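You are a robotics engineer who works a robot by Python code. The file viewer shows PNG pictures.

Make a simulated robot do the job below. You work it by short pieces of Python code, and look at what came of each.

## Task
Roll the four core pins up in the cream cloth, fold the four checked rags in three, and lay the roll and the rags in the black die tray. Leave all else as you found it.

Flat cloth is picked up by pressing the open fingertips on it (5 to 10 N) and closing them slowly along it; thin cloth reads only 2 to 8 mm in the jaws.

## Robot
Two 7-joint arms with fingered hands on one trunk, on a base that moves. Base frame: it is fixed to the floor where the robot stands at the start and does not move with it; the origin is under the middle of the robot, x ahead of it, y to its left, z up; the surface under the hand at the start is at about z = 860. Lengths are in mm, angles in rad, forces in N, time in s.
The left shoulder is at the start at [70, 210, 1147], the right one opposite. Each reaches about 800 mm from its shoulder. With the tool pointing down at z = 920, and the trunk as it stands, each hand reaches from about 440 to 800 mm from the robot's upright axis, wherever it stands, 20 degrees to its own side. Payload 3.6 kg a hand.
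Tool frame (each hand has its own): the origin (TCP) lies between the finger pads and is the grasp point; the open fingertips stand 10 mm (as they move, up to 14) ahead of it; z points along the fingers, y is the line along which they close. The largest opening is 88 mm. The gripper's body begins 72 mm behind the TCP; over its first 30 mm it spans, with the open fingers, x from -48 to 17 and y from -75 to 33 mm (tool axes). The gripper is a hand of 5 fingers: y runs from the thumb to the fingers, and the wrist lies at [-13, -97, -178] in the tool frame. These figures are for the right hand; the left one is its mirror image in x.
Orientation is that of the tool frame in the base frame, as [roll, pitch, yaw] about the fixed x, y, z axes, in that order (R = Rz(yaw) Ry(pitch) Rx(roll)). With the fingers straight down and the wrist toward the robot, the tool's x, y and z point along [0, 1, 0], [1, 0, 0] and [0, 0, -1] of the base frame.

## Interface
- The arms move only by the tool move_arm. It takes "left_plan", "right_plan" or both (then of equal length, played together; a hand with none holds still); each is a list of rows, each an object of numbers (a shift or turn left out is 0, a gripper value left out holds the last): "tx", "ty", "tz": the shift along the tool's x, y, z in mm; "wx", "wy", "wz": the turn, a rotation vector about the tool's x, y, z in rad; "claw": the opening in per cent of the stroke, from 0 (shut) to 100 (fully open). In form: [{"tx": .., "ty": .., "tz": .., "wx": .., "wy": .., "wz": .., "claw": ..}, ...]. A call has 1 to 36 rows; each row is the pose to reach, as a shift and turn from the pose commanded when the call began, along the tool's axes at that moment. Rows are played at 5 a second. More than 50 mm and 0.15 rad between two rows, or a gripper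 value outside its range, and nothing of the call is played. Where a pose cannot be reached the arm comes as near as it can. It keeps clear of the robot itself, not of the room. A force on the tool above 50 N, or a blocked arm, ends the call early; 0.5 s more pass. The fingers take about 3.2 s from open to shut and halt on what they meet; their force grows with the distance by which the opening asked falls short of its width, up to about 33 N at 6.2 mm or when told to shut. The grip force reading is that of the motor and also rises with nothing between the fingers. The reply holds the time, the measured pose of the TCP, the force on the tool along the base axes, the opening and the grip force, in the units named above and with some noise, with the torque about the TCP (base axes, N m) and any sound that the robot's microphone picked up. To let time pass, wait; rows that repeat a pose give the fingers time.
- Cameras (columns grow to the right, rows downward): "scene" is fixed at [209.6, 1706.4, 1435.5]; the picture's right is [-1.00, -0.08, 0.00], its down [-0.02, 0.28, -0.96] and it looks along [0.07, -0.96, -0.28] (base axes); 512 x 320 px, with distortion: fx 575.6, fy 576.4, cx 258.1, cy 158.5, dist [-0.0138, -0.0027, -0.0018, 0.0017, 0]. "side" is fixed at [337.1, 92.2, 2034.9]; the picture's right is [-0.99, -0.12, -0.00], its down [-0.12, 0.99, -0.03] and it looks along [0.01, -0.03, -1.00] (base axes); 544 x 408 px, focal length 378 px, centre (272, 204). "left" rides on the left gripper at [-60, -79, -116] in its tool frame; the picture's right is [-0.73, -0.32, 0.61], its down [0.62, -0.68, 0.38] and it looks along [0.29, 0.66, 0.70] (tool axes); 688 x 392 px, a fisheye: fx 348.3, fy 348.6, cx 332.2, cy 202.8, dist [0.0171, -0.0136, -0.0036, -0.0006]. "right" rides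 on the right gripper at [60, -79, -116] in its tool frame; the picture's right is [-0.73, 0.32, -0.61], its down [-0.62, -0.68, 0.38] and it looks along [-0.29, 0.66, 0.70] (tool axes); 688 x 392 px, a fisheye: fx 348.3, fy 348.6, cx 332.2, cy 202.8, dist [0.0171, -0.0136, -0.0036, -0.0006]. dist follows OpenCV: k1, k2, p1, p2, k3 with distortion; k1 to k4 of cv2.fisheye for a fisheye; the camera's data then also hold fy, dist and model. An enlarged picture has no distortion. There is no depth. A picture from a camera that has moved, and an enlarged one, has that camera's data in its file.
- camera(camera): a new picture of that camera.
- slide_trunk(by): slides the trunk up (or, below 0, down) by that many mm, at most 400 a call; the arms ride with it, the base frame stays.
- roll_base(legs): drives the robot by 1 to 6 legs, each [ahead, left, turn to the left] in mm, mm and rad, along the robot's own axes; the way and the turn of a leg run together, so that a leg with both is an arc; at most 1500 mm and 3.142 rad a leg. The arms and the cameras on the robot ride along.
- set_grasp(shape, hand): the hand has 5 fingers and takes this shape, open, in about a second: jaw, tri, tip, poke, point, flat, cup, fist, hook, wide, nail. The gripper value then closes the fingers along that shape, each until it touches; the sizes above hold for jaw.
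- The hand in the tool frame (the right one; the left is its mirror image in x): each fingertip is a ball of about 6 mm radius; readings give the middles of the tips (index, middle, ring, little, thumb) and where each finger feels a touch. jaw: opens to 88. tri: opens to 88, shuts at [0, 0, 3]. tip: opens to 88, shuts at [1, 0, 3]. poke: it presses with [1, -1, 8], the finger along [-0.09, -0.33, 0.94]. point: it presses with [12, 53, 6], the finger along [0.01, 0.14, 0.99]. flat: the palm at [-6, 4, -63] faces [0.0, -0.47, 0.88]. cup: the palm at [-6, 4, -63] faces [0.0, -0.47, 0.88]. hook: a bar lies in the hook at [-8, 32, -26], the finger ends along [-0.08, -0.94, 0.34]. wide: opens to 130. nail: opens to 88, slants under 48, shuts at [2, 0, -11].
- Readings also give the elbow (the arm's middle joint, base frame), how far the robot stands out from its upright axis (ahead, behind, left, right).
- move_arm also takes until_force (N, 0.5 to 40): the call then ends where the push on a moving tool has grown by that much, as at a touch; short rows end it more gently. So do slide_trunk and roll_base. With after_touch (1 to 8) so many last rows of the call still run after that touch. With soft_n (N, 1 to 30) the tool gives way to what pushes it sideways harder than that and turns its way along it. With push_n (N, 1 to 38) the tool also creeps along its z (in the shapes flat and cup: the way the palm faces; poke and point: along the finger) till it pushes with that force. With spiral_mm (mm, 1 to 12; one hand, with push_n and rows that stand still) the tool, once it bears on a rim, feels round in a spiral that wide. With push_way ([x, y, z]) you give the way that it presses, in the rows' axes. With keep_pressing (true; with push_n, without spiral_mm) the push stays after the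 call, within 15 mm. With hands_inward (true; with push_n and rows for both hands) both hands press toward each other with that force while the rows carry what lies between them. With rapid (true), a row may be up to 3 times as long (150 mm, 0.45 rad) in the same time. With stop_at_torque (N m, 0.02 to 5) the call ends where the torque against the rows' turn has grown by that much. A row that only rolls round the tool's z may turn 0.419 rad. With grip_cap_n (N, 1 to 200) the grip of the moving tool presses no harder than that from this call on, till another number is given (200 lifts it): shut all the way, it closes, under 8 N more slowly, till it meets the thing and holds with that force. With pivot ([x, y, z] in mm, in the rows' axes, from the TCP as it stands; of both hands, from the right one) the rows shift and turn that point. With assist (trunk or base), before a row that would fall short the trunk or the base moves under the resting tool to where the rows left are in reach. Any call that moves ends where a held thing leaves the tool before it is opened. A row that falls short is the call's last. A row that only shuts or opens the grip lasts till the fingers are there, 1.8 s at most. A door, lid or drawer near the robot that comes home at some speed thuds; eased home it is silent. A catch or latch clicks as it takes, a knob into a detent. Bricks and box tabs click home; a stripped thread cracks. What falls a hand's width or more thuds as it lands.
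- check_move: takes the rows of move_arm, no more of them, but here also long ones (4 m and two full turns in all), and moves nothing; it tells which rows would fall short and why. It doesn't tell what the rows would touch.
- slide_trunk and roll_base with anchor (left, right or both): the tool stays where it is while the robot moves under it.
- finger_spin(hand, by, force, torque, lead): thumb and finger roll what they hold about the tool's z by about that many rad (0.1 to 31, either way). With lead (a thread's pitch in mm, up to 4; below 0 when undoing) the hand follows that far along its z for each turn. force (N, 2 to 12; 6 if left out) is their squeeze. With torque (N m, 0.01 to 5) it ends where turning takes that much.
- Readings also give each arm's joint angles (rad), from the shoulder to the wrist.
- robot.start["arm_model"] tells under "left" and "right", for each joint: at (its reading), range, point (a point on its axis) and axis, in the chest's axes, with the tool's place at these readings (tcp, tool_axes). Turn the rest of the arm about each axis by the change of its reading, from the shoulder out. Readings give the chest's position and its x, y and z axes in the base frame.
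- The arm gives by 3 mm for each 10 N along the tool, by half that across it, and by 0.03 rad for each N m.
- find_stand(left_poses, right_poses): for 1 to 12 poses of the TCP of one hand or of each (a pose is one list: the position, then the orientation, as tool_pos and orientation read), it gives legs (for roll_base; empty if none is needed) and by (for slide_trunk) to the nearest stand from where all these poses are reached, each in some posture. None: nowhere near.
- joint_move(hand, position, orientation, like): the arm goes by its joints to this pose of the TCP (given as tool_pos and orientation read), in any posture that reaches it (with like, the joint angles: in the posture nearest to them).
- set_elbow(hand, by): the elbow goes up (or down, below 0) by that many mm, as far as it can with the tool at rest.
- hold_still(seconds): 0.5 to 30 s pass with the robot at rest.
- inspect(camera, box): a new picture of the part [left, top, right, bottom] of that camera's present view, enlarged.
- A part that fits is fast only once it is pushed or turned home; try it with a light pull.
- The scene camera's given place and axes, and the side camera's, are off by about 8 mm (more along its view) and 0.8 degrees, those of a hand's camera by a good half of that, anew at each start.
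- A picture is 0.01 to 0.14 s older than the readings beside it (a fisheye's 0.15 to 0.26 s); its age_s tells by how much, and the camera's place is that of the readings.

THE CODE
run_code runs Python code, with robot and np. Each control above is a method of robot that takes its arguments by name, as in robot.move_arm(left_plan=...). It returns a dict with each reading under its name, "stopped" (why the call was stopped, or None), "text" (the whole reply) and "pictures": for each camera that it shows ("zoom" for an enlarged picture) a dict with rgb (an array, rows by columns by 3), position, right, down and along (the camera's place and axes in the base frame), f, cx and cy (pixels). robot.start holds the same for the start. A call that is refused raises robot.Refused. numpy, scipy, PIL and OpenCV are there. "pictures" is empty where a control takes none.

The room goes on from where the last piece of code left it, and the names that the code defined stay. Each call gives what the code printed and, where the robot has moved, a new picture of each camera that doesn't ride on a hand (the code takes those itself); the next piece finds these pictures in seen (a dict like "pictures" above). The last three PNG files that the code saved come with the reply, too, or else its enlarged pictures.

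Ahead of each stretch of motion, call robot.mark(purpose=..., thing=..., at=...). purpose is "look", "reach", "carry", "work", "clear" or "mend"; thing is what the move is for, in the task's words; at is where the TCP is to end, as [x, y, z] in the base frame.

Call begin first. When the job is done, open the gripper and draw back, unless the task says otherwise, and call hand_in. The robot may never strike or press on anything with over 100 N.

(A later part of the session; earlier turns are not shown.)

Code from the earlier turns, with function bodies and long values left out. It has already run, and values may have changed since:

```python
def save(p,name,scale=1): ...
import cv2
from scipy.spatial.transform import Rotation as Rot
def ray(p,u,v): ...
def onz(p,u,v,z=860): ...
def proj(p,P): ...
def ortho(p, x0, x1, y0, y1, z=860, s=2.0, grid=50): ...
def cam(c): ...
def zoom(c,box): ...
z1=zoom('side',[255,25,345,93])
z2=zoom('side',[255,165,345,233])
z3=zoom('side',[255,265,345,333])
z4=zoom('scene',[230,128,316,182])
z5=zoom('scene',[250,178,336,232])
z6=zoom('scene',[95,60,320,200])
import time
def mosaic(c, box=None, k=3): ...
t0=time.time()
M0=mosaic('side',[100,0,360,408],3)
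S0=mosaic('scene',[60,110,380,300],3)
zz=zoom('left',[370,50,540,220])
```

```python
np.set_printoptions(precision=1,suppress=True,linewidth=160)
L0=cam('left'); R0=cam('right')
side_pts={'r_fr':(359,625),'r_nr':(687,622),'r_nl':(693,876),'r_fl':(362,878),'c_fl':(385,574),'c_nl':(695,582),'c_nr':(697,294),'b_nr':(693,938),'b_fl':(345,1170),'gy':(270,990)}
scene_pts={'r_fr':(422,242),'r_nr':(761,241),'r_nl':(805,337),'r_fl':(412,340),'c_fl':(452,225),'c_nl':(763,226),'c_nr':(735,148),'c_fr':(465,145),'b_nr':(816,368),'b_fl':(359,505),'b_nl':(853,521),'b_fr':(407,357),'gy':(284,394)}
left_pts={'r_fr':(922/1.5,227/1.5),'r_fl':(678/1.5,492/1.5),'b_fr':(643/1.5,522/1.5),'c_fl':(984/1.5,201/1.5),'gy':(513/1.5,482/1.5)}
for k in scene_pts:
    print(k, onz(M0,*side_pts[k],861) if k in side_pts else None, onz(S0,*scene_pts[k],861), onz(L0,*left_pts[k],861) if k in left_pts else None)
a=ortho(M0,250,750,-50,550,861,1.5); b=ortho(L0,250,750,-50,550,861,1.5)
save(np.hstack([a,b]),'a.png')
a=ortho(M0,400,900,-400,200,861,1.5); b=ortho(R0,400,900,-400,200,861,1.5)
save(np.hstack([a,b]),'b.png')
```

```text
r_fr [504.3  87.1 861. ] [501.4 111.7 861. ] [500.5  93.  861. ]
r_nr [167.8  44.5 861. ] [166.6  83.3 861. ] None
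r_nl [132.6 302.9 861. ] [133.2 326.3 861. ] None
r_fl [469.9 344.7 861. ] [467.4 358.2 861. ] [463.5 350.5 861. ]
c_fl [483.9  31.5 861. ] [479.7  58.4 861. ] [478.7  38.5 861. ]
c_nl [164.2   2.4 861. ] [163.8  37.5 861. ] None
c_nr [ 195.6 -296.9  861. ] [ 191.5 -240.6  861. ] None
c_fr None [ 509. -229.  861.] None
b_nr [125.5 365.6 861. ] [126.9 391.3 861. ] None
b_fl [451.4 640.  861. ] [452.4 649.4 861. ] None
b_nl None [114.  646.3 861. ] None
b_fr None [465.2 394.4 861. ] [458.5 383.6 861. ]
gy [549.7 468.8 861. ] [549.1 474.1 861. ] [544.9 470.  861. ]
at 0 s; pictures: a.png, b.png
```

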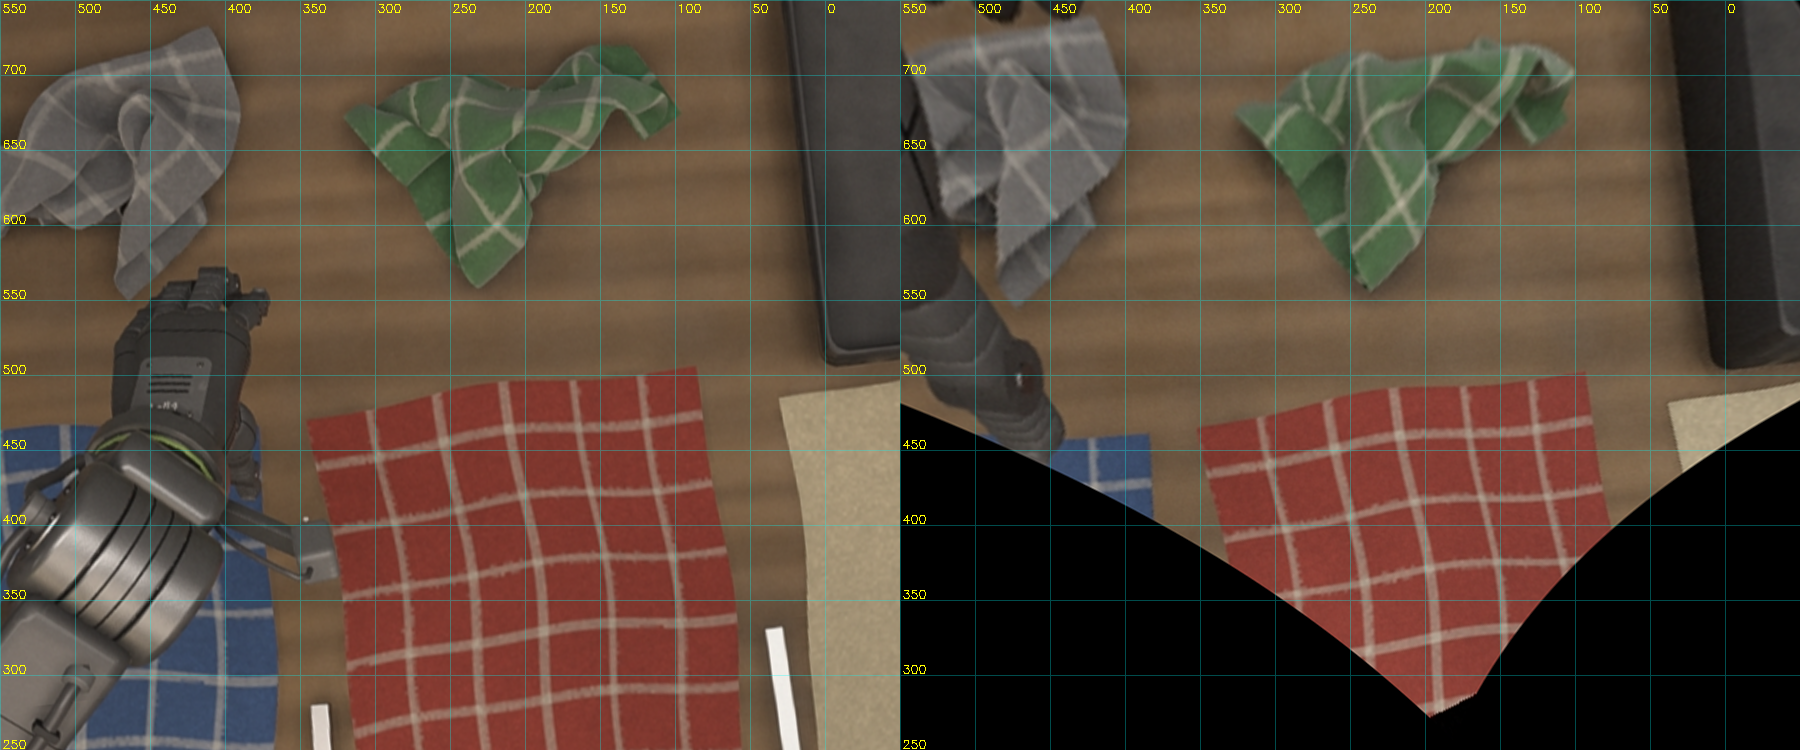

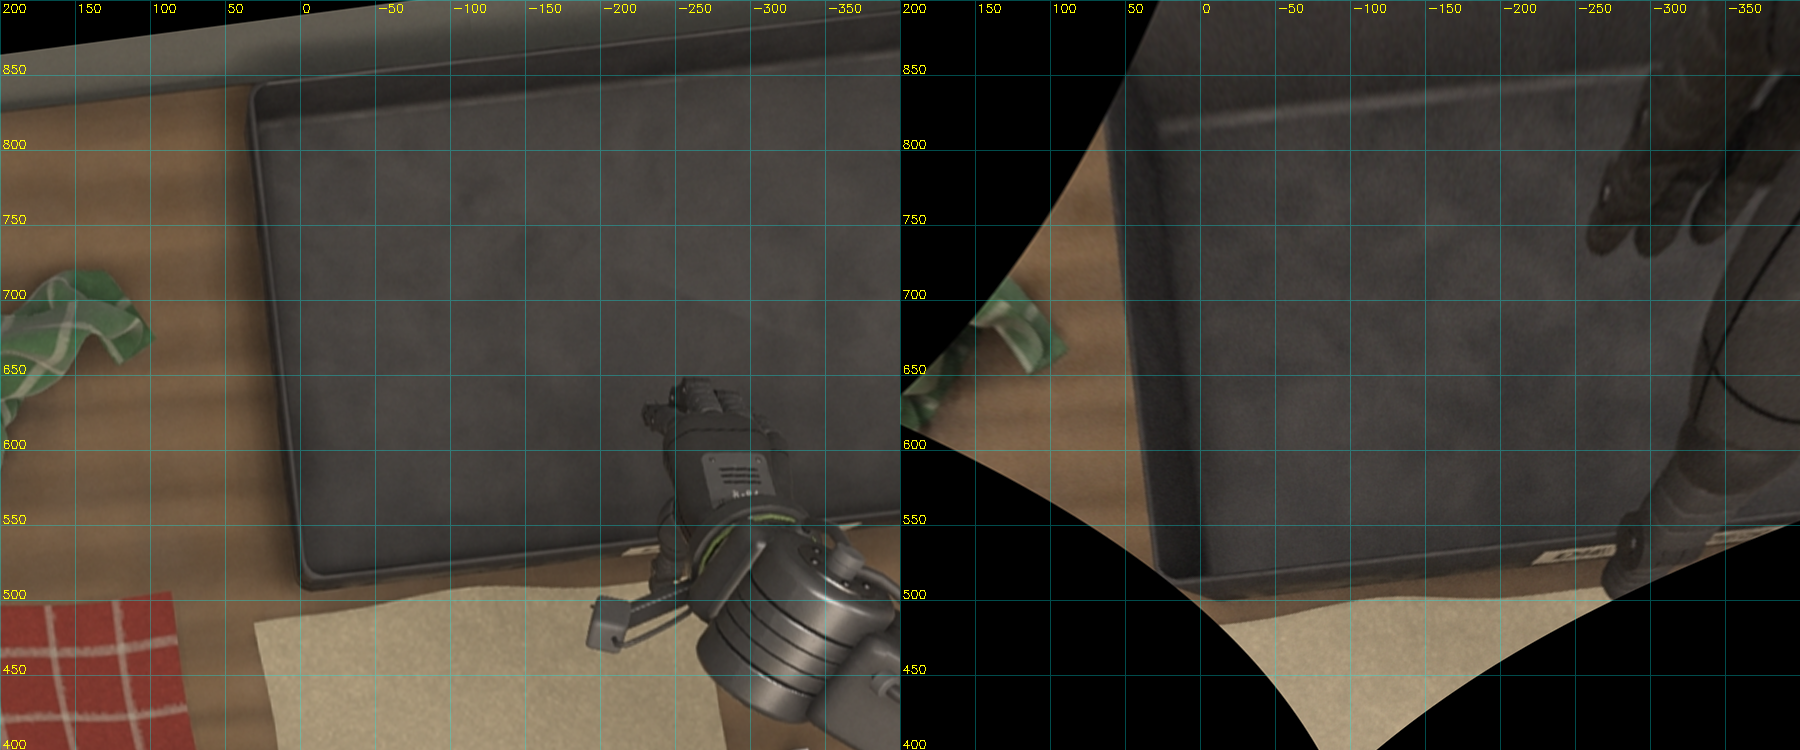

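```python
AM=robot.start['arm_model']
TH=np.arctan2(0.1164,0.9932)
U=np.array([np.cos(TH),np.sin(TH),0]); V=np.array([-np.sin(TH),np.cos(TH),0]); Z=np.array([0,0,1.])
RT=np.stack([U,V,Z],1)
def T2B(p): return np.asarray(p,float)@RT.T
def B2T(p): return np.asarray(p,float)@RT
def rv(a,t):
    a=np.asarray(a,float); a=a/np.linalg.norm(a); K=np.array([[0,-a[2],a[1]],[a[2],0,-a[0]],[-a[1],a[0],0]])
    return np.eye(3)+np.sin(t)*K+(1-np.cos(t))*K@K
def fk(h,q,full=False):
    m=AM[h]; R=np.eye(3); t=np.zeros(3); pts=[]; axs=[]
    for i in range(7):
        p=np.array(m['point'][i]); a=np.array(m['axis'][i])
        pts.append(R@p+t); axs.append(R@a/np.linalg.norm(a))
        Ri=rv(a,q[i]-m['at'][i]); t=t+R@(p-Ri@p); R=R@Ri
    P=R@np.array(m['tcp'])+t; Rt=R@np.array(m['tool_axes']).T
    return (P,Rt,np.array(pts),np.array(axs)) if full else (P,Rt)
def ik(h,P,R,q0,it=80,center=0.0):
    lo,hi=np.array(AM[h]['range']).T; q=np.clip(np.array(q0,float),lo,hi); mid=(lo+hi)/2; rng=(hi-lo)/2
    for k in range(it):
        p,r,pts,axs=fk(h,q,True)
        e=np.concatenate([(P-p)/300,Rot.from_matrix(R@r.T).as_rotvec()])
        J=np.vstack([np.cross(axs,p-pts).T/300,axs.T])
        n=np.linalg.norm(e)
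        if n<1e-3 and (center==0 or k>25): break
        if n>0.4: e=e*0.4/n
        Ji=J.T@np.linalg.inv(J@J.T+1e-3*np.eye(6))
        dq=Ji@e
        if center and k<it-10:
            g=-((q-mid)/rng)**5/rng
            dq+=center*(np.eye(7)-np.linalg.pinv(J)@J)@g
        q=np.clip(q+dq,lo,hi)
    p,r=fk(h,q)
    return q,np.linalg.norm(P-p),np.linalg.norm(Rot.from_matrix(R@r.T).as_rotvec()),np.min(np.minimum(q-lo,hi-q))
RD=np.array([[0,1,0],[1,0,0],[0,0,-1.]]).T
def ori(yaw=0,tilt=0,lean=0):
    # in the table frame; degrees. tilt>0: wrist goes over toward the fingers' side; lean: about tool y
    return rv([0,0,1],np.radians(yaw))@rv([0,1,0],np.radians(tilt))@rv([1,0,0],np.radians(lean))@RD
print(fk('right',robot.start['right_joint angles']))
qR=robot.start['right_joint angles']; qL=robot.start['left_joint angles']
for dz in (287,400,480,540):
  for yaw,tilt in ((0,0),(0,30),(0,-25),(90,0),(-90,0)):
    s=''
    for x in range(200,901,50):
        best=None
        for q0 in (qR,qL):
            q,ep,er,mg=ik('right',np.array([x,-110,-dz]),ori(yaw,tilt),q0,center=0.3)
            if ep<2 and er<0.02 and (best is None or mg>best): best=mg
        s+=' %4s'%('-' if best is None else '%.2f'%best)
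    print(dz,'%4d %4d'%(yaw,tilt),s)
print(list(range(200,901,50)))
```

```text
(array([ 528.1, -198.7, -115.8]), array([[-0.,  1.,  0.],
       [ 1., -0.,  0.],
       [ 0.,  0., -1.]]))
287    0    0     -    -    -    - 0.12 0.19 0.26 0.33 0.40 0.47 0.54 0.16    -    -    -
287    0   30     -    - 0.10 0.27 0.31 0.31 0.31 0.29 0.24 0.12    -    -    -    -    -
287    0  -25     -    -    -    - 0.04 0.00 0.01 0.14 0.27 0.41 0.56 0.73 0.26    -    -
287   90    0     -    - 0.10 0.28 0.47 0.58 0.50 0.41 0.29    -    -    -    -    -    -
287  -90    0     -    -    -    -    - 0.04 0.04 0.01    -    -    -    -    -    -    -
400    0    0  0.00 0.01    -    - 0.09 0.21 0.32 0.42 0.52 0.62 0.56    -    -    -    -
400    0   30  0.06 0.17 0.26 0.31 0.34 0.37 0.38 0.37 0.34    -    -    -    -    -    -
400    0  -25  0.20 0.20 0.23 0.18 0.13 0.13 0.19 0.30 0.42 0.57 0.72 0.39    -    -    -
400   90    0  0.09 0.21 0.34 0.50 0.63 0.75 0.59 0.49 0.32    -    -    -    -    -    -
400  -90    0     -    -    -    -    - 0.00 0.07 0.01    -    -    -    -    -    -    -
480    0    0  0.06 0.01 0.03 0.11 0.21 0.32 0.43 0.54 0.66 0.60    -    -    -    -    -
480    0   30  0.14 0.23 0.30 0.36 0.40 0.43 0.45 0.45    -    -    -    -    -    -    -
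480    0  -25  0.41 0.47 0.28 0.26 0.25 0.27 0.34 0.44 0.57 0.70 0.34    -    -    -    -
480   90    0  0.36 0.46 0.21 0.00 0.00 0.68 0.48 0.43    -    -    -    -    -    -    -
480  -90    0     -    -    -    -    - 0.02 0.04 0.00    -    -    -    -    -    -    -
540    0    0  0.15 0.14 0.17 0.24 0.33 0.44 0.55 0.68 0.63    -    -    -    -    -    -
540    0   30  0.23 0.31 0.37 0.43 0.48 0.51 0.54 0.28    -    -    -    -    -    -    -
540    0  -25  0.46 0.56 0.32 0.31 0.33 0.37 0.45 0.57 0.67 0.25    -    -    -    -    -
540   90    0  0.59 0.69 0.19 0.07 0.05 0.12 0.18    -    -    -    -    -    -    -    -
540  -90    0     -    -    -    -    - 0.04 0.02    -    -    -    -    -    -    -    -
[200, 250, 300, 350, 400, 450, 500, 550, 600, 650, 700, 750, 800, 850, 900]
at 0 s; pictures: none, as the robot has not moved
```

```python
def orthoT(p,u0,u1,v0,v1,z=861,s=2.0,grid=50,marks=None):
    xs=u1-np.arange(int((u1-u0)*s))/s; ys=v1-np.arange(int((v1-v0)*s))/s
    X,Y=np.meshgrid(xs,ys,indexing='ij')
    P=T2B(np.stack([X.ravel(),Y.ravel(),np.full(X.size,z)],-1))
    uv=proj(p,P).astype(np.float32).reshape(X.shape+(2,))
    im=np.ascontiguousarray(cv2.remap(np.ascontiguousarray(p['rgb']).astype(np.uint8),uv[...,0],uv[...,1],cv2.INTER_CUBIC))
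    if grid:
        ov=im.copy()
        gu=range(int(np.ceil(u0/grid)*grid),int(u1)+1,grid); gv=range(int(np.ceil(v0/grid)*grid),int(v1)+1,grid)
        for x in gu: r=int(round((u1-x)*s)); cv2.line(ov,(0,r),(im.shape[1],r),(0,255,255),1)
        for y in gv: c=int(round((v1-y)*s)); cv2.line(ov,(c,0),(c,im.shape[0]),(0,255,255),1)
        im=cv2.addWeighted(ov,0.25,im,0.75,0)
        for x in gu: cv2.putText(im,str(x),(2,int(round((u1-x)*s))-2),0,0.4,(255,255,0),1)
        for y in gv: cv2.putText(im,str(y),(int(round((v1-y)*s))+2,12),0,0.4,(255,255,0),1)
    for m in (marks or []):
        cv2.circle(im,(int(round((v1-m[1])*s)),int(round((u1-m[0])*s))),3,(255,0,255),-1)
    return im
save(orthoT(M0,100,860,-620,720,861,1.3),'a.png')
def best_ik(h,P,R,seeds=None):
    best=None
    for q0 in (seeds or (qR,qL)):
        q,ep,er,mg=ik(h,np.array(P,float),R,q0,center=0.3)
        if ep<2 and er<0.02 and (best is None or mg>best[1]): best=(q,mg)
    return best
poses=[('left',255,312,0,-90,0),('left',270,-3,0,-90,0),('right',295,-380,0,90,0),('right',290,-480,0,0,0),('left',265,-168,0,0,0),('right',185,-268,0,0,0),('right',460,-268,0,0,0),('right',290,-268,30,0,45),('right',140,-268,20,0,-20),('right',265,-168,220,0,0)]
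for bu in (-200,-240,-280):
  for dz in (340,390,440):
    s=''
    for h,u,v,z,yaw,tilt in poses:
        b=best_ik(h,[u-bu,v+168,z+10-dz],ori(yaw,tilt)); s+=' %4s'%('-' if b is None else '%.2f'%b[1])
    print(bu,dz,s)
```

```text
-200 340  0.01 0.55 0.45 0.53 0.20 0.06 0.52 0.21    - 0.30
-200 390  0.02 0.60 0.50 0.63 0.18 0.04 0.60 0.24 0.10 0.30
-200 440     - 0.60 0.53 0.76 0.19 0.08 0.66 0.26 0.13 0.28
-240 340     - 0.48 0.37 0.64 0.25 0.13 0.60 0.15 0.05 0.31
-240 390     - 0.53 0.40 0.72 0.24 0.13 0.57 0.18 0.00 0.31
-240 440     - 0.54 0.43 0.79 0.27 0.17 0.24 0.20 0.08 0.30
-280 340     - 0.39 0.27 0.67 0.30 0.20    - 0.06 0.00 0.31
-280 390     - 0.43 0.29 0.76 0.31 0.22    - 0.07 0.00 0.31
-280 440     - 0.44 0.28 0.80 0.35 0.26    -    - 0.07 0.31
at 0 s; pictures: a.png
```

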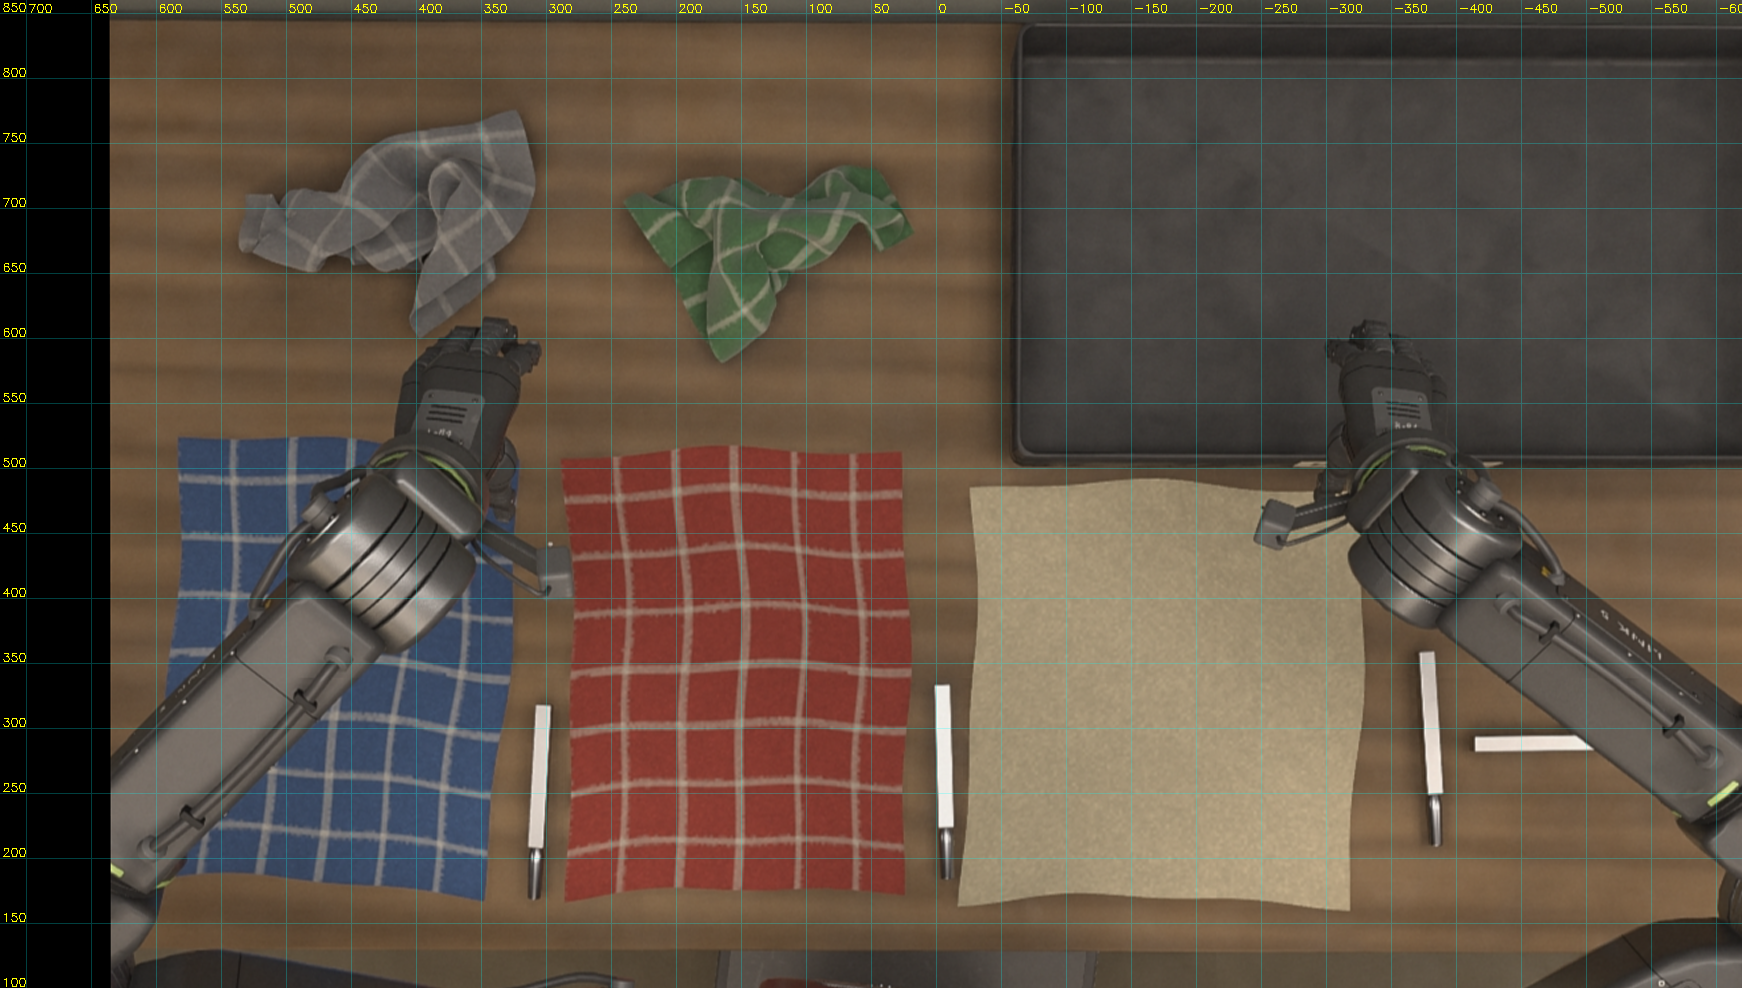

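```python
poses=[('left',255,312,0,-90,0),('left',270,-3,0,-90,0),('right',295,-380,0,90,0),('right',290,-480,0,0,0),('left',265,-168,0,0,0),('right',185,-268,0,0,0),('left',185,-68,0,0,0),('right',460,-268,0,0,0),('left',460,-68,0,0,0),('right',290,-268,30,0,45),('left',290,-68,30,0,45),('right',140,-268,20,0,-20),('left',140,-68,20,0,-20),('right',265,-168,220,0,0)]
for bu in (-210,-230):
 for bv in (-60,-100,-130):
  for dz in (390,430):
    s=''
    for h,u,v,z,yaw,tilt in poses:
        b=best_ik(h,[u-bu,v-bv,z+10-dz],ori(yaw,tilt)); s+=' %4s'%('-' if b is None else '%.2f'%b[1])
    print(bu,bv,dz,s)
```

```text
-210 -60 390  0.29 0.70 0.30 0.77 0.18 0.25 0.09 0.73 0.38 0.22 0.18 0.08    - 0.26
-210 -60 430  0.30 0.69 0.31 0.74 0.18 0.34 0.06 0.81 0.25 0.25 0.19 0.21 0.17 0.25
-210 -100 390  0.20 0.64 0.37 0.78 0.19 0.17 0.07 0.68 0.51 0.23 0.20 0.04 0.17 0.28
-210 -100 430  0.20 0.67 0.39 0.77 0.19 0.23 0.05 0.76 0.43 0.25 0.22 0.12 0.17 0.27
-210 -130 390  0.12 0.62 0.42 0.73 0.19 0.11 0.05 0.65 0.60 0.23 0.22 0.02 0.15 0.29
-210 -130 430  0.11 0.62 0.45 0.78 0.19 0.16 0.05 0.73 0.53 0.25 0.23 0.09 0.13 0.28
-230 -60 390  0.24 0.63 0.25 0.77 0.21 0.31 0.11 0.76 0.21 0.20 0.14 0.12    - 0.27
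-230 -60 430  0.25 0.67 0.25 0.74 0.22 0.37 0.09 0.70    - 0.23 0.14 0.21 0.17 0.27
-230 -100 390  0.15 0.60 0.32 0.78 0.22 0.22 0.10 0.72 0.42 0.20 0.17 0.05 0.15 0.29
-230 -100 430  0.14 0.59 0.33 0.77 0.22 0.27 0.09 0.69 0.16 0.23 0.18 0.13 0.15 0.28
-230 -130 390  0.06 0.58 0.37 0.79 0.22 0.16 0.09 0.69 0.52 0.20 0.18 0.01 0.00 0.30
-230 -130 430  0.02 0.58 0.39 0.78 0.23 0.20 0.10 0.63 0.41 0.22 0.20 0.09 0.10 0.29
at 0 s; pictures: none, as the robot has not moved
```

```python
from scipy.spatial.transform import Slerp
from scipy.interpolate import PchipInterpolator
ST={'r':robot.start}
def upd(r):
    if 'left_tool_pos' in r: ST['r']=r
    return r
def pose(h,r=None):
    r=r or ST['r']
    return B2T(r[h+'_tool_pos']), RT.T@Rot.from_euler('xyz',r[h+'_orientation']).as_matrix()
def ytl(R):
    return np.degrees(Rot.from_matrix(R@RD.T).as_euler('ZYX'))
def rep(r=None,hs=('left','right')):
    r=r or ST['r']
    print('t',r['time_s'],'stopped:',r['stopped'])
    for h in hs:
        p,R=pose(h,r)
        print(' ',h,p,'ytl',ytl(R),'F',B2T(r[h+'_wrist_force']),'w',r[h+'_grip_width'],'gf',r[h+'_finger_force'],'q',[round(x,2) for x in r[h+'_joint angles']])
    ex=[l for l in r['text'].split('\n') if not any(l.startswith(k) for k in ('time_s','left_tool','right_tool','left_ori','right_ori','left_wrist','right_wrist','left_ft','right_ft','left_grip','right_grip','left_finger_f','right_finger_f','left_shape','right_shape','left_fingertips','right_fingertips','left_joint','right_joint','left_elbow','right_elbow','trunk travel','robot x','stands out','chest '))]
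    if any(x.strip() for x in ex): print('  |',' | '.join(ex))
def base_now():
    x,y,a=ST['r']['robot x, y, heading']; p=B2T([x,y,0]); return p[0],p[1],a-TH
def leg_to(u,v,a=0):
    bu,bv,ba=base_now(); d=np.array([u-bu,v-bv,0]); th=a-ba
    l=rv([0,0,1],-(ba+th/2))@d
    if abs(th)>1e-3: l=l*(th/2)/np.sin(th/2)
    return [float(l[0]),float(l[1]),float(th)]
def mark(purpose,thing,at): robot.mark(purpose=purpose,thing=thing,at=[float(x) for x in T2B(at)])
mark('reach','core pins',[255,312,866])
r=upd(robot.roll_base(legs=[leg_to(-215,-115)])); rep(); print(base_now())
r=upd(robot.slide_trunk(by=120)); rep(); print(r['text'])
```

```text
t 2.5 stopped: None
  left [ 234.8  210.3 1103.3] ytl [ 0.2  0.2 -0. ] F [-0.1 -0.1 -0.4] w 87.8 gf 0.1 q [-0.08, 1.95, 0.36, 2.14, 1.6, -1.08, 0.77]
  right [ 315.3 -309.9 1027.6] ytl [ 0.   0.2 -0.1] F [-0.4  1.  -0.6] w 87.8 gf 0.0 q [2.01, 0.95, -1.91, 2.02, 1.23, -1.18, 1.16]
(np.float64(-218.64856475718514), np.float64(-110.50038520124271), np.float64(0.0023352532540756726))
t 4.7 stopped: None
  left [ 234.9  210.5 1222.8] ytl [ 0.2  0.2 -0. ] F [-0.1  0.4 -0.8] w 87.8 gf 0.1 q [-0.08, 1.95, 0.35, 2.14, 1.6, -1.08, 0.77]
  right [ 315.1 -309.9 1146.9] ytl [ 0.   0.2 -0.1] F [ 0.7  0.8 -0.4] w 87.8 gf 0.0 q [2.01, 0.95, -1.91, 2.02, 1.22, -1.18, 1.16]
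time_s: 4.7
left_tool_pos: [208.8, 236.4, 1222.8]
left_orientation: [-3.138, 0.0, 1.691]
left_wrist_force: [-0.1, 0.4, -0.8]
left_ft_torque: [-0.05, -0.07, -0.02]
left_grip_width: 87.8
left_finger_force: 0.1
left_shape: jaw
left_fingertips: [[-4.8, 49.6, 1.8], [9.6, 50.0, 2.6], [23.5, 50.2, -1.4], [35.9, 47.9, -16.1], [0.6, -49.7, 1.4]]
left_joint angles: [-0.08, 1.95, 0.354, 2.143, 1.599, -1.082, 0.766]
left_elbow: [-155.0, 364.0, 1387.0]
right_tool_pos: [349.0, -271.1, 1146.9]
right_orientation: [-3.138, 0.002, 1.688]
right_wrist_force: [0.6, 0.9, -0.4]
right_ft_torque: [-0.11, 0.04, -0.05]
right_grip_width: 87.8
right_finger_force: 0.0
right_shape: jaw
right_fingertips: [[5.8, 49.8, 2.1], [-8.1, 49.7, 3.3], [-23.0, 48.8, 0.0], [-35.5, 47.6, -15.7], [-0.4, -48.8, 0.5]]
right_joint angles: [2.011, 0.946, -1.909, 2.018, 1.222, -1.178, 1.161]
right_elbow: [103.0, -547.0, 1344.0]
trunk travel left (down, up): [-803.0, 137.0]
robot x, y, heading: [-204.4, -135.2, 0.119]
stands out: [600.0, 270.0, 570.0, 510.0]
chest position: [-200.6, -136.3, 1266.8]
chest axes: [[0.9931, 0.1172, -0.0024], [-0.1172, 0.9931, -0.0004], [0.0024, 0.0007, 1.0]]
at 5 s; pictures: scene, side
```

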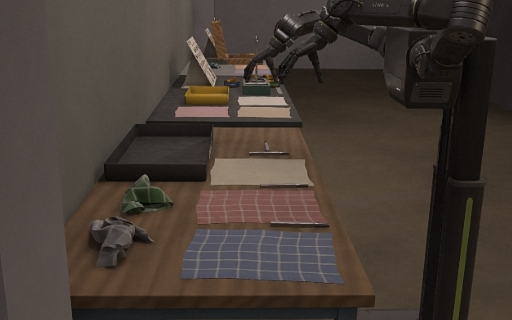

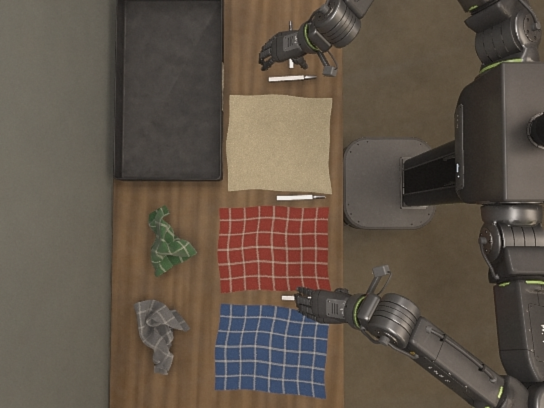

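```python
CAL=[('left',L0,pose('left',robot.start)),('right',R0,pose('right',robot.start))]
M1=mosaic('side',[100,0,360,408],3); S1=mosaic('scene',[60,20,380,300],3)
CALST=[(M0,S0,robot.start),(M1,S1,ST['r'])]
L1=cam('left'); R1=cam('right'); CAL+=[('left',L1,pose('left')),('right',R1,pose('right'))]
save(np.vstack([L1['rgb'],R1['rgb']]),'a.png',1.5)
GR={'left':100.,'right':100.}
def ease(s): return s*s*(3-2*s)
def path(h,wps,n,p0=None,eased=True):
    """wps: list of (pos,R,claw) in the table frame; smooth path through them in n rows"""
    p,R=p0 or pose(h)
    P=[np.array(p,float)]; Rs=[R]; C=[GR[h]]
    for w in wps:
        P.append(np.array(w[0],float)); Rs.append(w[1] if len(w)>1 and w[1] is not None else Rs[-1]); C.append(w[2] if len(w)>2 and w[2] is not None else C[-1])
    P=np.array(P)
    d=[max(np.linalg.norm(P[i+1]-P[i])/50,np.linalg.norm(Rot.from_matrix(Rs[i+1]@Rs[i].T).as_rotvec())/0.15,1e-3) for i in range(len(P)-1)]
    t=np.concatenate([[0],np.cumsum(d)]); t/=t[-1]
    f=PchipInterpolator(t,P) if len(P)>2 else (lambda s:P[0]+(P[1]-P[0])*s)
    sl=Slerp(t,Rot.from_matrix(np.array(Rs)))
    out=[]
    for k in range(1,n+1):
        s=k/n
        if eased: s=0.5*s+0.5*ease(s)
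        s=min(s,1.0)
        out.append((np.array(f(s)),sl(s).as_matrix(),float(np.interp(s,t,C))))
    return out
def torows(h,pts,p0=None):
    p,R=p0 or pose(h); rows=[]
    for P,Rn,c in pts:
        t=R.T@(P-p); w=Rot.from_matrix(R.T@Rn).as_rotvec()
        row=dict(tx=float(t[0]),ty=float(t[1]),tz=float(t[2]),wx=float(w[0]),wy=float(w[1]),wz=float(w[2]))
        if c is not None: row['claw']=float(np.clip(c,0,100))
        rows.append(row)
    return rows
def okrows(h,pts,step,rot):
    p,R=pose(h)
    for P,Rn,c in pts:
        if np.linalg.norm(P-p)>step or np.linalg.norm(Rot.from_matrix(Rn@R.T).as_rotvec())>rot: return False
        p,R=P,Rn
    return True
def plan(left=None,right=None,step=45,rot=0.14,nmin=1,eased=True):
    W={h:w for h,w in (('left',left),('right',right)) if w is not None}
    for n in range(nmin,37):
        pts={h:path(h,w,n,eased=eased) for h,w in W.items()}
        if all(okrows(h,pts[h],step,rot) for h in W): return pts
    raise ValueError('too long')
def chk(pts):
    r=robot.check_move(**{h+'_plan':torows(h,p) for h,p in pts.items()}); print('check:',r['text']); return r
def play(pts,hold=0,quiet=False,**kw):
    pts={h:p+[p[-1]]*hold for h,p in pts.items()}
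    rows={h+'_plan':torows(h,p) for h,p in pts.items()}
    for h,p in pts.items():
        if all(q[2] is None or abs(q[2]-GR[h])<1e-6 for q in p):
            for row in rows[h+'_plan']: row.pop('claw',None)
    r=upd(robot.move_arm(**rows,**kw))
    for h,p in pts.items():
        if p[-1][2] is not None: GR[h]=p[-1][2]
    if not quiet: rep(r,tuple(pts))
    return r
def go(left=None,right=None,step=45,rot=0.14,nmin=1,hold=0,eased=True,**kw):
    return play(plan(left,right,step,rot,nmin,eased),hold,**kw)
pl=plan(left=[([258,304,940],ori(-91),36)],right=[([299,-380,940],ori(93),36)]); print(len(pl['left'])); chk(pl)
```

```text
15
check: left hand would fall short: row 14, 15 (row 14: joint 1, 5 at its end (1 is at the shoulder); short by 14.0 mm and 0.07 rad; another posture of the arm reaches the last pose; with assist the robot looks for a place from which the rows are in reach)
left fingertips at the last pose, as now bent (base frame): [[219.0, 282.0, 940.0], [233.0, 282.0, 939.0], [247.0, 284.0, 942.0], [260.0, 287.0, 958.0], [214.0, 381.0, 941.0]]
right fingertips at the last pose, as now bent (base frame): [[327.0, -296.0, 939.0], [341.0, -292.0, 939.0], [354.0, -290.0, 942.0], [367.0, -290.0, 958.0], [349.0, -392.0, 940.0]]
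at 5 s; pictures: scene, side, a.png
```

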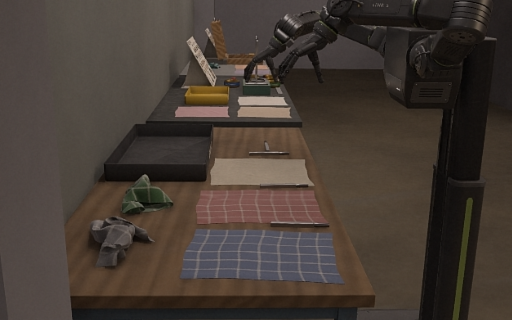

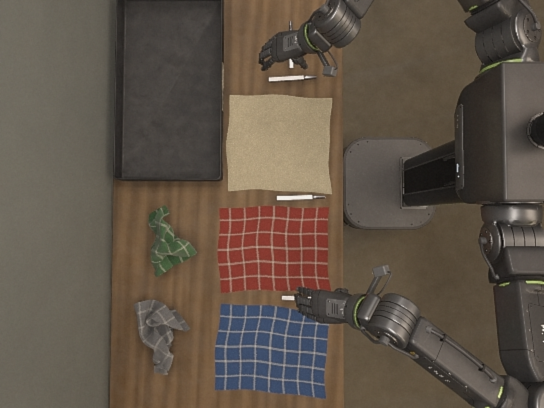

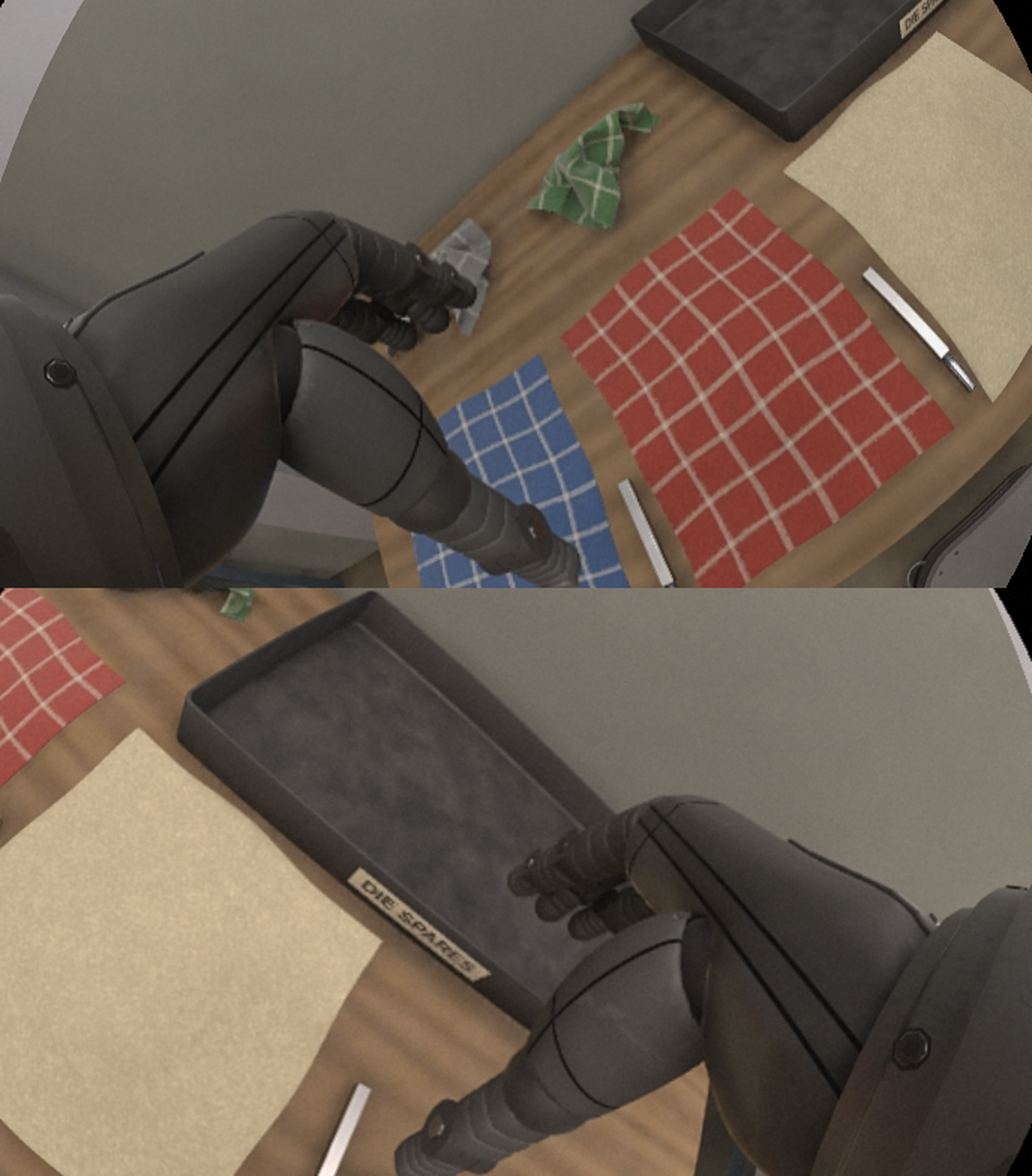

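```python
from scipy.optimize import least_squares
CORR={c:np.zeros(6) for c in ('side','scene','left','right')}   # shift (mm) and turn (rad) in the camera's own axes
def fix(p,c,x=None):
    x=CORR[c] if x is None else x
    A=np.stack([p['right'],p['down'],p['along']],1).astype(float)
    A2=A@Rot.from_rotvec(x[3:]).as_matrix()
    q=dict(p); q['position']=np.array(p['position'])+A@x[:3]; q['right'],q['down'],q['along']=A2.T
    return q
ZT=861.
def gray(im): return cv2.cvtColor(im,cv2.COLOR_RGB2LAB).astype(np.float32)
o=orthoT(M1,140,540,-340,620,861,2,0)
g=cv2.cvtColor(o,cv2.COLOR_RGB2GRAY)
c=cv2.goodFeaturesToTrack(cv2.GaussianBlur(g,(0,0),3),200,0.03,40,blockSize=15).reshape(-1,2)
F=[(540-y/2,620-x/2) for x,y in c]
F=[f for f in F if not (f[0]<300 and 230<f[1]<520) and not (f[1]<-300 and f[0]<400) and f[0]<530 and not(-30<f[1]<10 and 175<f[0]<340) and not (f[1]<-45 and f[0]>492) and not (f[0]<200 and f[1]>150) and not (290<f[1]<325 and f[0]<330)]
print(len(F))
def match(pref,p,f,zz=861,hw=16,sr=12,s=2,pre=(0,0)):
    a=orthoT(pref,f[0]-hw,f[0]+hw,f[1]-hw,f[1]+hw,zz,s,0)
    f2=(f[0]+pre[0],f[1]+pre[1])
    b=orthoT(p,f2[0]-hw-sr,f2[0]+hw+sr,f2[1]-hw-sr,f2[1]+hw+sr,zz,s,0)
    if (b.sum(2)==0).mean()>0.02: return None
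    a=cv2.GaussianBlur(a,(0,0),1.5); b=cv2.GaussianBlur(b,(0,0),1.0)
    m=cv2.matchTemplate(b.astype(np.float32),a.astype(np.float32),cv2.TM_CCOEFF_NORMED)
    i,j=np.unravel_index(m.argmax(),m.shape)
    if m[i,j]<0.8 or i in(0,m.shape[0]-1) or j in(0,m.shape[1]-1): return None
    di=0.5*(m[i-1,j]-m[i+1,j])/(m[i-1,j]-2*m[i,j]+m[i+1,j]); dj=0.5*(m[i,j-1]-m[i,j+1])/(m[i,j-1]-2*m[i,j]+m[i,j+1])
    P=[f2[0]+sr-(i+di)/s,f2[1]+sr-(j+dj)/s,zz]
    return proj(p,T2B(P))[0]
def collect():
    obs=[]
    for k,f in enumerate(F):
        obs.append(('side',M1,k,proj(M1,T2B([f[0],f[1],861]))[0],1.0))
        pre=(0,np.interp(f[1],[-300,0,300,600],[57,36,22,8]))
        m=match(M1,S1,f,pre=pre)
        if m is not None: obs.append(('scene',S1,k,m,1.0))
        for h,p,_ in CAL:
            m=match(M1,p,f)
            if m is not None: obs.append((h,p,k,m,0.5))
    return obs
OBS=collect()
from collections import Counter
print(Counter((o[0],id(o[1])) for o in OBS))
EXTRA=[]  # (camera, picture, base point, pixel, sigma)
def solve(zprior=(861,3)):
    cams=['side','scene','left','right']; n=len(F)
    groups={}
    for c,p,k,m,s in OBS: groups.setdefault((c,id(p)),[c,p,[],[],s]); groups[(c,id(p))][2].append(k); groups[(c,id(p))][3].append(m)
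    def res(x,split=False):
        X={c:x[6*i:6*i+6]*np.array([1,1,1,.001,.001,.001]) for i,c in enumerate(cams)}
        P=T2B(np.c_[x[25:].reshape(-1,2),np.full(n,x[24])]); r=[]
        for c,p,ks,ms,s in groups.values(): r.append(((proj(fix(p,c,X[c]),P[ks])-np.array(ms))/s).ravel())
        for c,p,Pb,m,s in EXTRA: r.append((proj(fix(p,c,X[c]),Pb)[0]-m)/s)
        pr=np.concatenate([x[0:6]/[5,5,9,9,9,9],x[6:12]/[5,5,9,9,9,9],x[12:18]/[2.5,2.5,4,5,5,5],x[18:24]/[2.5,2.5,4,5,5,5],[(x[24]-zprior[0])/zprior[1]]])
        return r if split else np.concatenate(r+[pr])
    x0=np.concatenate([np.zeros(24),[861],np.array(F).ravel()])
    s=least_squares(res,x0,loss='soft_l1',max_nfev=60)
    for i,c in enumerate(cams): CORR[c]=s.x[6*i:6*i+6]*np.array([1,1,1,.001,.001,.001]); print(c,s.x[6*i:6*i+6])
    print('z',s.x[24],'rms',[round(float(np.sqrt(np.mean(r**2))),2) for r in res(s.x,True)])
    d=s.x[25:].reshape(-1,2)-np.array(F); print('mean shift',d.mean(0))
    return s
sol=solve()
```

```text
84
Counter({('side', 139819304385216): 84, ('scene', 139819316803904): 61, ('left', 139819316946496): 60, ('left', 139819316800576): 18, ('right', 139819295013376): 9})
side [ 0.6  0.2 -5.3  0.9  3.3 -1. ]
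scene [  3.4   4.9  -0.1   9.1  -0.4 -15.3]
left [ 1.4 -2.7 -0.8  5.3  9.1 -0.3]
right [-1.1 -3.7 -1.1  3.  -2.4  0.3]
z 860.7697785980579 rms [0.09, 0.1, 0.22, 0.17, 0.12]
mean shift [-4.6  0.3]
at 5 s; pictures: none, as the robot has not moved
```

```python
def camc(c): return fix(cam(c),c)
def zoomc(c,box): return fix(zoom(c,box),c)
def onT(p,u,v,z=861): return B2T(onz(p,u,v,z))
def projT(p,P): return proj(p,T2B(P))
def bars(p,u0,u1,v0,v1,z=872,thr=200,s=3):
    im=orthoT(p,u0,u1,v0,v1,z,s,0); m=(im.min(2)>thr).astype(np.uint8)
    out=[]
    for c in cv2.findContours(m,cv2.RETR_EXTERNAL,cv2.CHAIN_APPROX_NONE)[0]:
        if cv2.contourArea(c)<300*s*s: continue
        (cx,cy),(w,h),a=cv2.minAreaRect(c); b=cv2.boxPoints(((cx,cy),(w,h),a))
        e=b[1]-b[0] if np.linalg.norm(b[1]-b[0])>np.linalg.norm(b[2]-b[1]) else b[2]-b[1]
        ang=(np.degrees(np.arctan2(-e[0],-e[1]))+45)%180-45
        out.append((round(u1-cy/s,1),round(v1-cx/s,1),round(max(w,h)/s,1),round(min(w,h)/s,1),round(float(ang),1)))
    return out
print(bars(fix(M0,'side'),140,400,-600,350,thr=170))
def chestT():
    r=ST['r']; return B2T(r['chest position']), RT.T@np.array(r['chest axes']).T
def ikT(h,P,R,q0,center=0.3):
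    c,A=chestT(); return ik(h,A.T@(np.array(P,float)-c),A.T@R,q0,center=center)
rng=np.random.default_rng(0)
def postures(h,P,R,n=25):
    lo,hi=np.array(AM[h]['range']).T; out=[]; c,A=chestT()
    for i in range(n):
        q,ep,er,mg=ikT(h,P,R,rng.uniform(lo,hi)*0.8)
        if ep<2 and er<0.02 and not any(np.abs(q-o[0]).max()<0.3 for o in out): out.append((q,mg,c+A@fk(h,q,True)[2][3]))
    out.sort(key=lambda o:-o[1])
    for q,mg,el in out: print('  ',[round(x,2) for x in q],round(mg,2),el)
    return out
print('P1');o1=postures('left',[254,304,930],ori(-91))
print('place');o2=postures('left',[265,-168,880],ori(0))
```

```text
[(284.8, -457.8, 89.0, 10.5, 90.7), (258.6, 303.4, 108.3, 11.0, -3.1), (274.5, -6.5, 108.2, 11.3, 1.6), (300.1, -379.3, 107.9, 11.2, 3.6)]
P1
   [np.float64(1.49), np.float64(1.11), np.float64(-2.03), np.float64(1.11), np.float64(-0.65), np.float64(1.22), np.float64(1.21)] 0.2 [  10.5  360.9 1240.8]
   [np.float64(1.15), np.float64(1.14), np.float64(-1.48), np.float64(1.11), np.float64(-0.93), np.float64(1.33), np.float64(1.33)] 0.09 [  -5.   364.1 1206.1]
   [np.float64(1.04), np.float64(1.13), np.float64(-1.3), np.float64(1.11), np.float64(2.12), np.float64(-1.37), np.float64(-1.79)] 0.04 [  -9.1  363.1 1193.8]
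   [np.float64(1.74), np.float64(0.33), np.float64(2.52), np.float64(1.11), np.float64(1.1), np.float64(1.41), np.float64(0.37)] 0.0 [ 136.5  214.1 1290.9]
   [np.float64(1.76), np.float64(0.36), np.float64(2.57), np.float64(1.11), np.float64(-2.09), np.float64(-1.39), np.float64(-2.76)] 0.0 [ 133.8  219.8 1294.7]
place
   [np.float64(1.41), np.float64(0.08), np.float64(-2.08), np.float64(1.61), np.float64(0.67), np.float64(-1.21), np.float64(1.93)] 0.21 [ 153.8   97.8 1204.1]
   [np.float64(1.34), np.float64(0.12), np.float64(-2.0), np.float64(1.61), np.float64(-2.53), np.float64(1.25), np.float64(-1.28)] 0.16 [ 149.3  107.2 1185.8]
   [np.float64(1.03), np.float64(0.19), np.float64(-1.63), np.float64(1.61), np.float64(0.38), np.float64(-1.41), np.float64(1.57)] 0.0 [ 114.7  128.  1108.4]
   [np.float64(0.26), np.float64(-0.18), np.float64(-0.67), np.float64(1.61), np.float64(-0.38), np.float64(-1.41), np.float64(0.65)] 0.0 [-50.   25.3 983.9]
at 5 s; pictures: none, as the robot has not moved
```

```python
def sim(h,q,wps,n=12,verbose=True):
    c,A=chestT(); p,R=fk(h,q); p=c+A@p; R=A@R; worst=9
    for w in wps:
        pts=path(h,[(w[0],w[1],None)],n,p0=(p,R),eased=False); me=0; mm=9
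        for P,Rn,_ in pts:
            q,ep,er,mg=ikT(h,P,Rn,q,center=0.1); me=max(me,ep+300*er); mm=min(mm,mg)
        p,R=np.array(w[0],float),w[1]
        if verbose: print('  ',p,ytl(R),[round(float(x),2) for x in q],'err %.1f margin %.2f'%(me,mm))
    return q
seqL=[([254,304,870],ori(-91)),([254,304,930],ori(-91)),([265,-168,900],ori(0)),([270,-6,900],ori(-88)),([265,-168,900],ori(0)),([185,-68,870],ori(0)),([290,-68,900],ori(0,45)),([460,-68,870],ori(0)),([140,-68,900],ori(0,-20))]
print('left q6>0'); sim('left',o1[0][0],seqL)
qq=o1[0][0].copy(); qq[4]+=np.pi; qq[5]*=-1; qq[6]-=np.pi
print('left q6<0'); sim('left',qq,seqL)
print('right'); q=sim('right',np.array(ST['r']['right_joint angles']),[([296,-379,900],ori(93)),([265,-168,900],ori(0)),([285,-470,900],ori(0)),([265,-168,900],ori(0)),([185,-268,870],ori(0)),([290,-268,900],ori(0,45)),([460,-268,870],ori(0)),([140,-268,900],ori(0,-20)),([265,-168,1080],ori(0)),([265,-168,880],ori(0,80))])
```

```text
left q6>0
   [254. 304. 870.] [-91.   0.   0.] [1.2, 1.02, -1.79, 0.94, -0.71, 1.21, 1.13] err 0.0 margin 0.19
   [254. 304. 930.] [-91.   0.   0.] [1.37, 1.13, -1.84, 1.11, -0.76, 1.25, 1.26] err 0.0 margin 0.16
   [ 265. -168.  900.] [0. 0. 0.] [-0.06, -0.4, -0.44, 1.98, -2.86, 1.31, 3.0] err 414.6 margin 0.00
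   [270.  -6. 900.] [-88.   0.   0.] [0.91, 0.71, -1.22, 1.56, -1.55, 1.02, 2.22] err 356.3 margin 0.00
   [ 265. -168.  900.] [0. 0. 0.] [-0.06, -0.4, -0.44, 1.98, -2.86, 1.31, 3.0] err 414.6 margin 0.00
   [185. -68. 870.] [0. 0. 0.] [-0.34, -0.39, -0.29, 2.27, -2.86, 1.3, 3.0] err 414.8 margin 0.00
   [290. -68. 900.] [ 0. 45.  0.] [0.67, -0.2, -0.32, 1.29, -2.86, 1.41, 3.0] err 436.6 margin 0.00
   [460. -68. 870.] [0. 0. 0.] [0.71, -0.18, -0.24, 0.94, -2.86, 0.95, 3.0] err 366.6 margin 0.00
   [140. -68. 900.] [  0. -20.   0.] [-0.86, -0.4, -0.23, 2.3, -2.86, 0.58, 2.38] err 323.5 margin 0.00
left q6<0
   [254. 304. 870.] [-91.   0.   0.] [1.05, 1.03, -1.5, 0.94, 2.26, -1.27, -1.95] err 0.0 margin 0.14
   [254. 304. 930.] [-91.   0.   0.] [1.22, 1.14, -1.6, 1.11, 2.26, -1.3, -1.83] err 0.0 margin 0.11
   [ 265. -168.  900.] [0. 0. 0.] [1.27, 0.17, -1.84, 1.66, 0.57, -1.35, 1.75] err 0.0 margin 0.06
   [270.  -6. 900.] [-88.   0.   0.] [1.16, 0.74, -1.58, 1.56, 1.8, -0.83, -0.95] err 0.0 margin 0.19
   [ 265. -168.  900.] [0. 0. 0.] [1.3, 0.16, -1.88, 1.66, 0.59, -1.33, 1.78] err 0.0 margin 0.08
   [185. -68. 870.] [0. 0. 0.] [1.41, 0.37, -2.21, 2.07, 0.42, -1.34, 2.12] err 0.0 margin 0.08
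   [290. -68. 900.] [ 0. 45.  0.] [1.45, 0.18, -1.99, 1.05, 1.8, -1.22, 0.83] err 0.0 margin 0.15
   [460. -68. 870.] [0. 0. 0.] [1.19, 0.1, -1.64, 0.76, 0.8, -0.8, 1.03] err 0.0 margin 0.24
   [140. -68. 900.] [  0. -20.   0.] [-0.34, 0.17, -0.72, 2.25, -0.75, -1.11, 0.75] err 15.8 margin 0.00
right
   [ 296. -379.  900.] [93.  0.  0.] [1.12, 0.9, -1.46, 1.24, 2.07, -1.13, -1.53] err 0.0 margin 0.28
   [ 265. -168.  900.] [0. 0. 0.] [1.09, 0.55, -1.64, 1.9, 0.42, -1.35, 1.53] err 0.0 margin 0.06
   [ 285. -470.  900.] [0. 0. 0.] [1.01, 1.27, -1.51, 1.8, 0.71, -0.67, 0.96] err 0.0 margin 0.13
   [ 265. -168.  900.] [0. 0. 0.] [1.25, 0.53, -1.83, 1.9, 0.48, -1.28, 1.68] err 0.0 margin 0.13
   [ 185. -268.  870.] [0. 0. 0.] [1.04, 0.91, -1.81, 2.2, 0.2, -1.25, 1.66] err 0.0 margin 0.15
   [ 290. -268.  900.] [ 0. 45.  0.] [1.47, 0.46, -2.0, 1.21, 1.76, -1.2, 0.7] err 0.0 margin 0.19
   [ 460. -268.  870.] [0. 0. 0.] [1.18, 0.39, -1.6, 0.96, 0.83, -0.74, 0.92] err 0.0 margin 0.26
   [ 140. -268.  900.] [  0. -20.   0.] [0.08, 0.92, -1.08, 2.39, -0.51, -1.29, 1.4] err 0.0 margin 0.11
   [ 265. -168. 1080.] [0. 0. 0.] [0.39, -0.4, -0.19, 2.17, -0.78, -1.41, -0.35] err 331.4 margin 0.00
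   [ 265. -168.  880.] [ 0. 80.  0.] [-1.15, 2.57, 1.94, 0.03, -1.63, -1.41, 3.0] err 1591.1 margin 0.00
at 5 s; pictures: none, as the robot has not moved
```

```python
def eul(R): return [float(x) for x in Rot.from_matrix(RT@R).as_euler('xyz')]
def jmove(h,P,R,like=None):
    kw=dict(hand=h,position=[float(x) for x in T2B(P)],orientation=eul(R))
    if like is not None: kw['like']=[float(x) for x in like]
    r=upd(robot.joint_move(**kw)); rep(r,(h,)); return r
mark('reach','core pin',[244,304,955])
jmove('left',[244,304,955],ori(-93),[1.45,1.15,-1.9,1.15,2.4,-1.25,-1.8])
mark('reach','core pin',[284,-380,905])
pl=plan(left=[([244,304.2,905],ori(-93.1),32)],right=[([284,-380.3,905],ori(93.6),32)]); chk(pl)
```

```text
t 8.4 stopped: None
  left [244.2 303.8 955. ] ytl [-93.   -0.1  -0.1] F [-0.1  0.5 -0.5] w 87.8 gf 0.0 q [1.4, 1.2, -1.78, 1.22, 2.32, -1.3, -1.83]
check: every row is in reach
left fingertips at the last pose, as now bent (base frame): [[205.0, 282.0, 903.0], [219.0, 281.0, 902.0], [233.0, 282.0, 905.0], [246.0, 285.0, 921.0], [204.0, 381.0, 904.0]]
right fingertips at the last pose, as now bent (base frame): [[312.0, -298.0, 903.0], [326.0, -295.0, 902.0], [339.0, -292.0, 905.0], [352.0, -292.0, 921.0], [335.0, -395.0, 904.0]]
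at 8 s; pictures: scene, side
```

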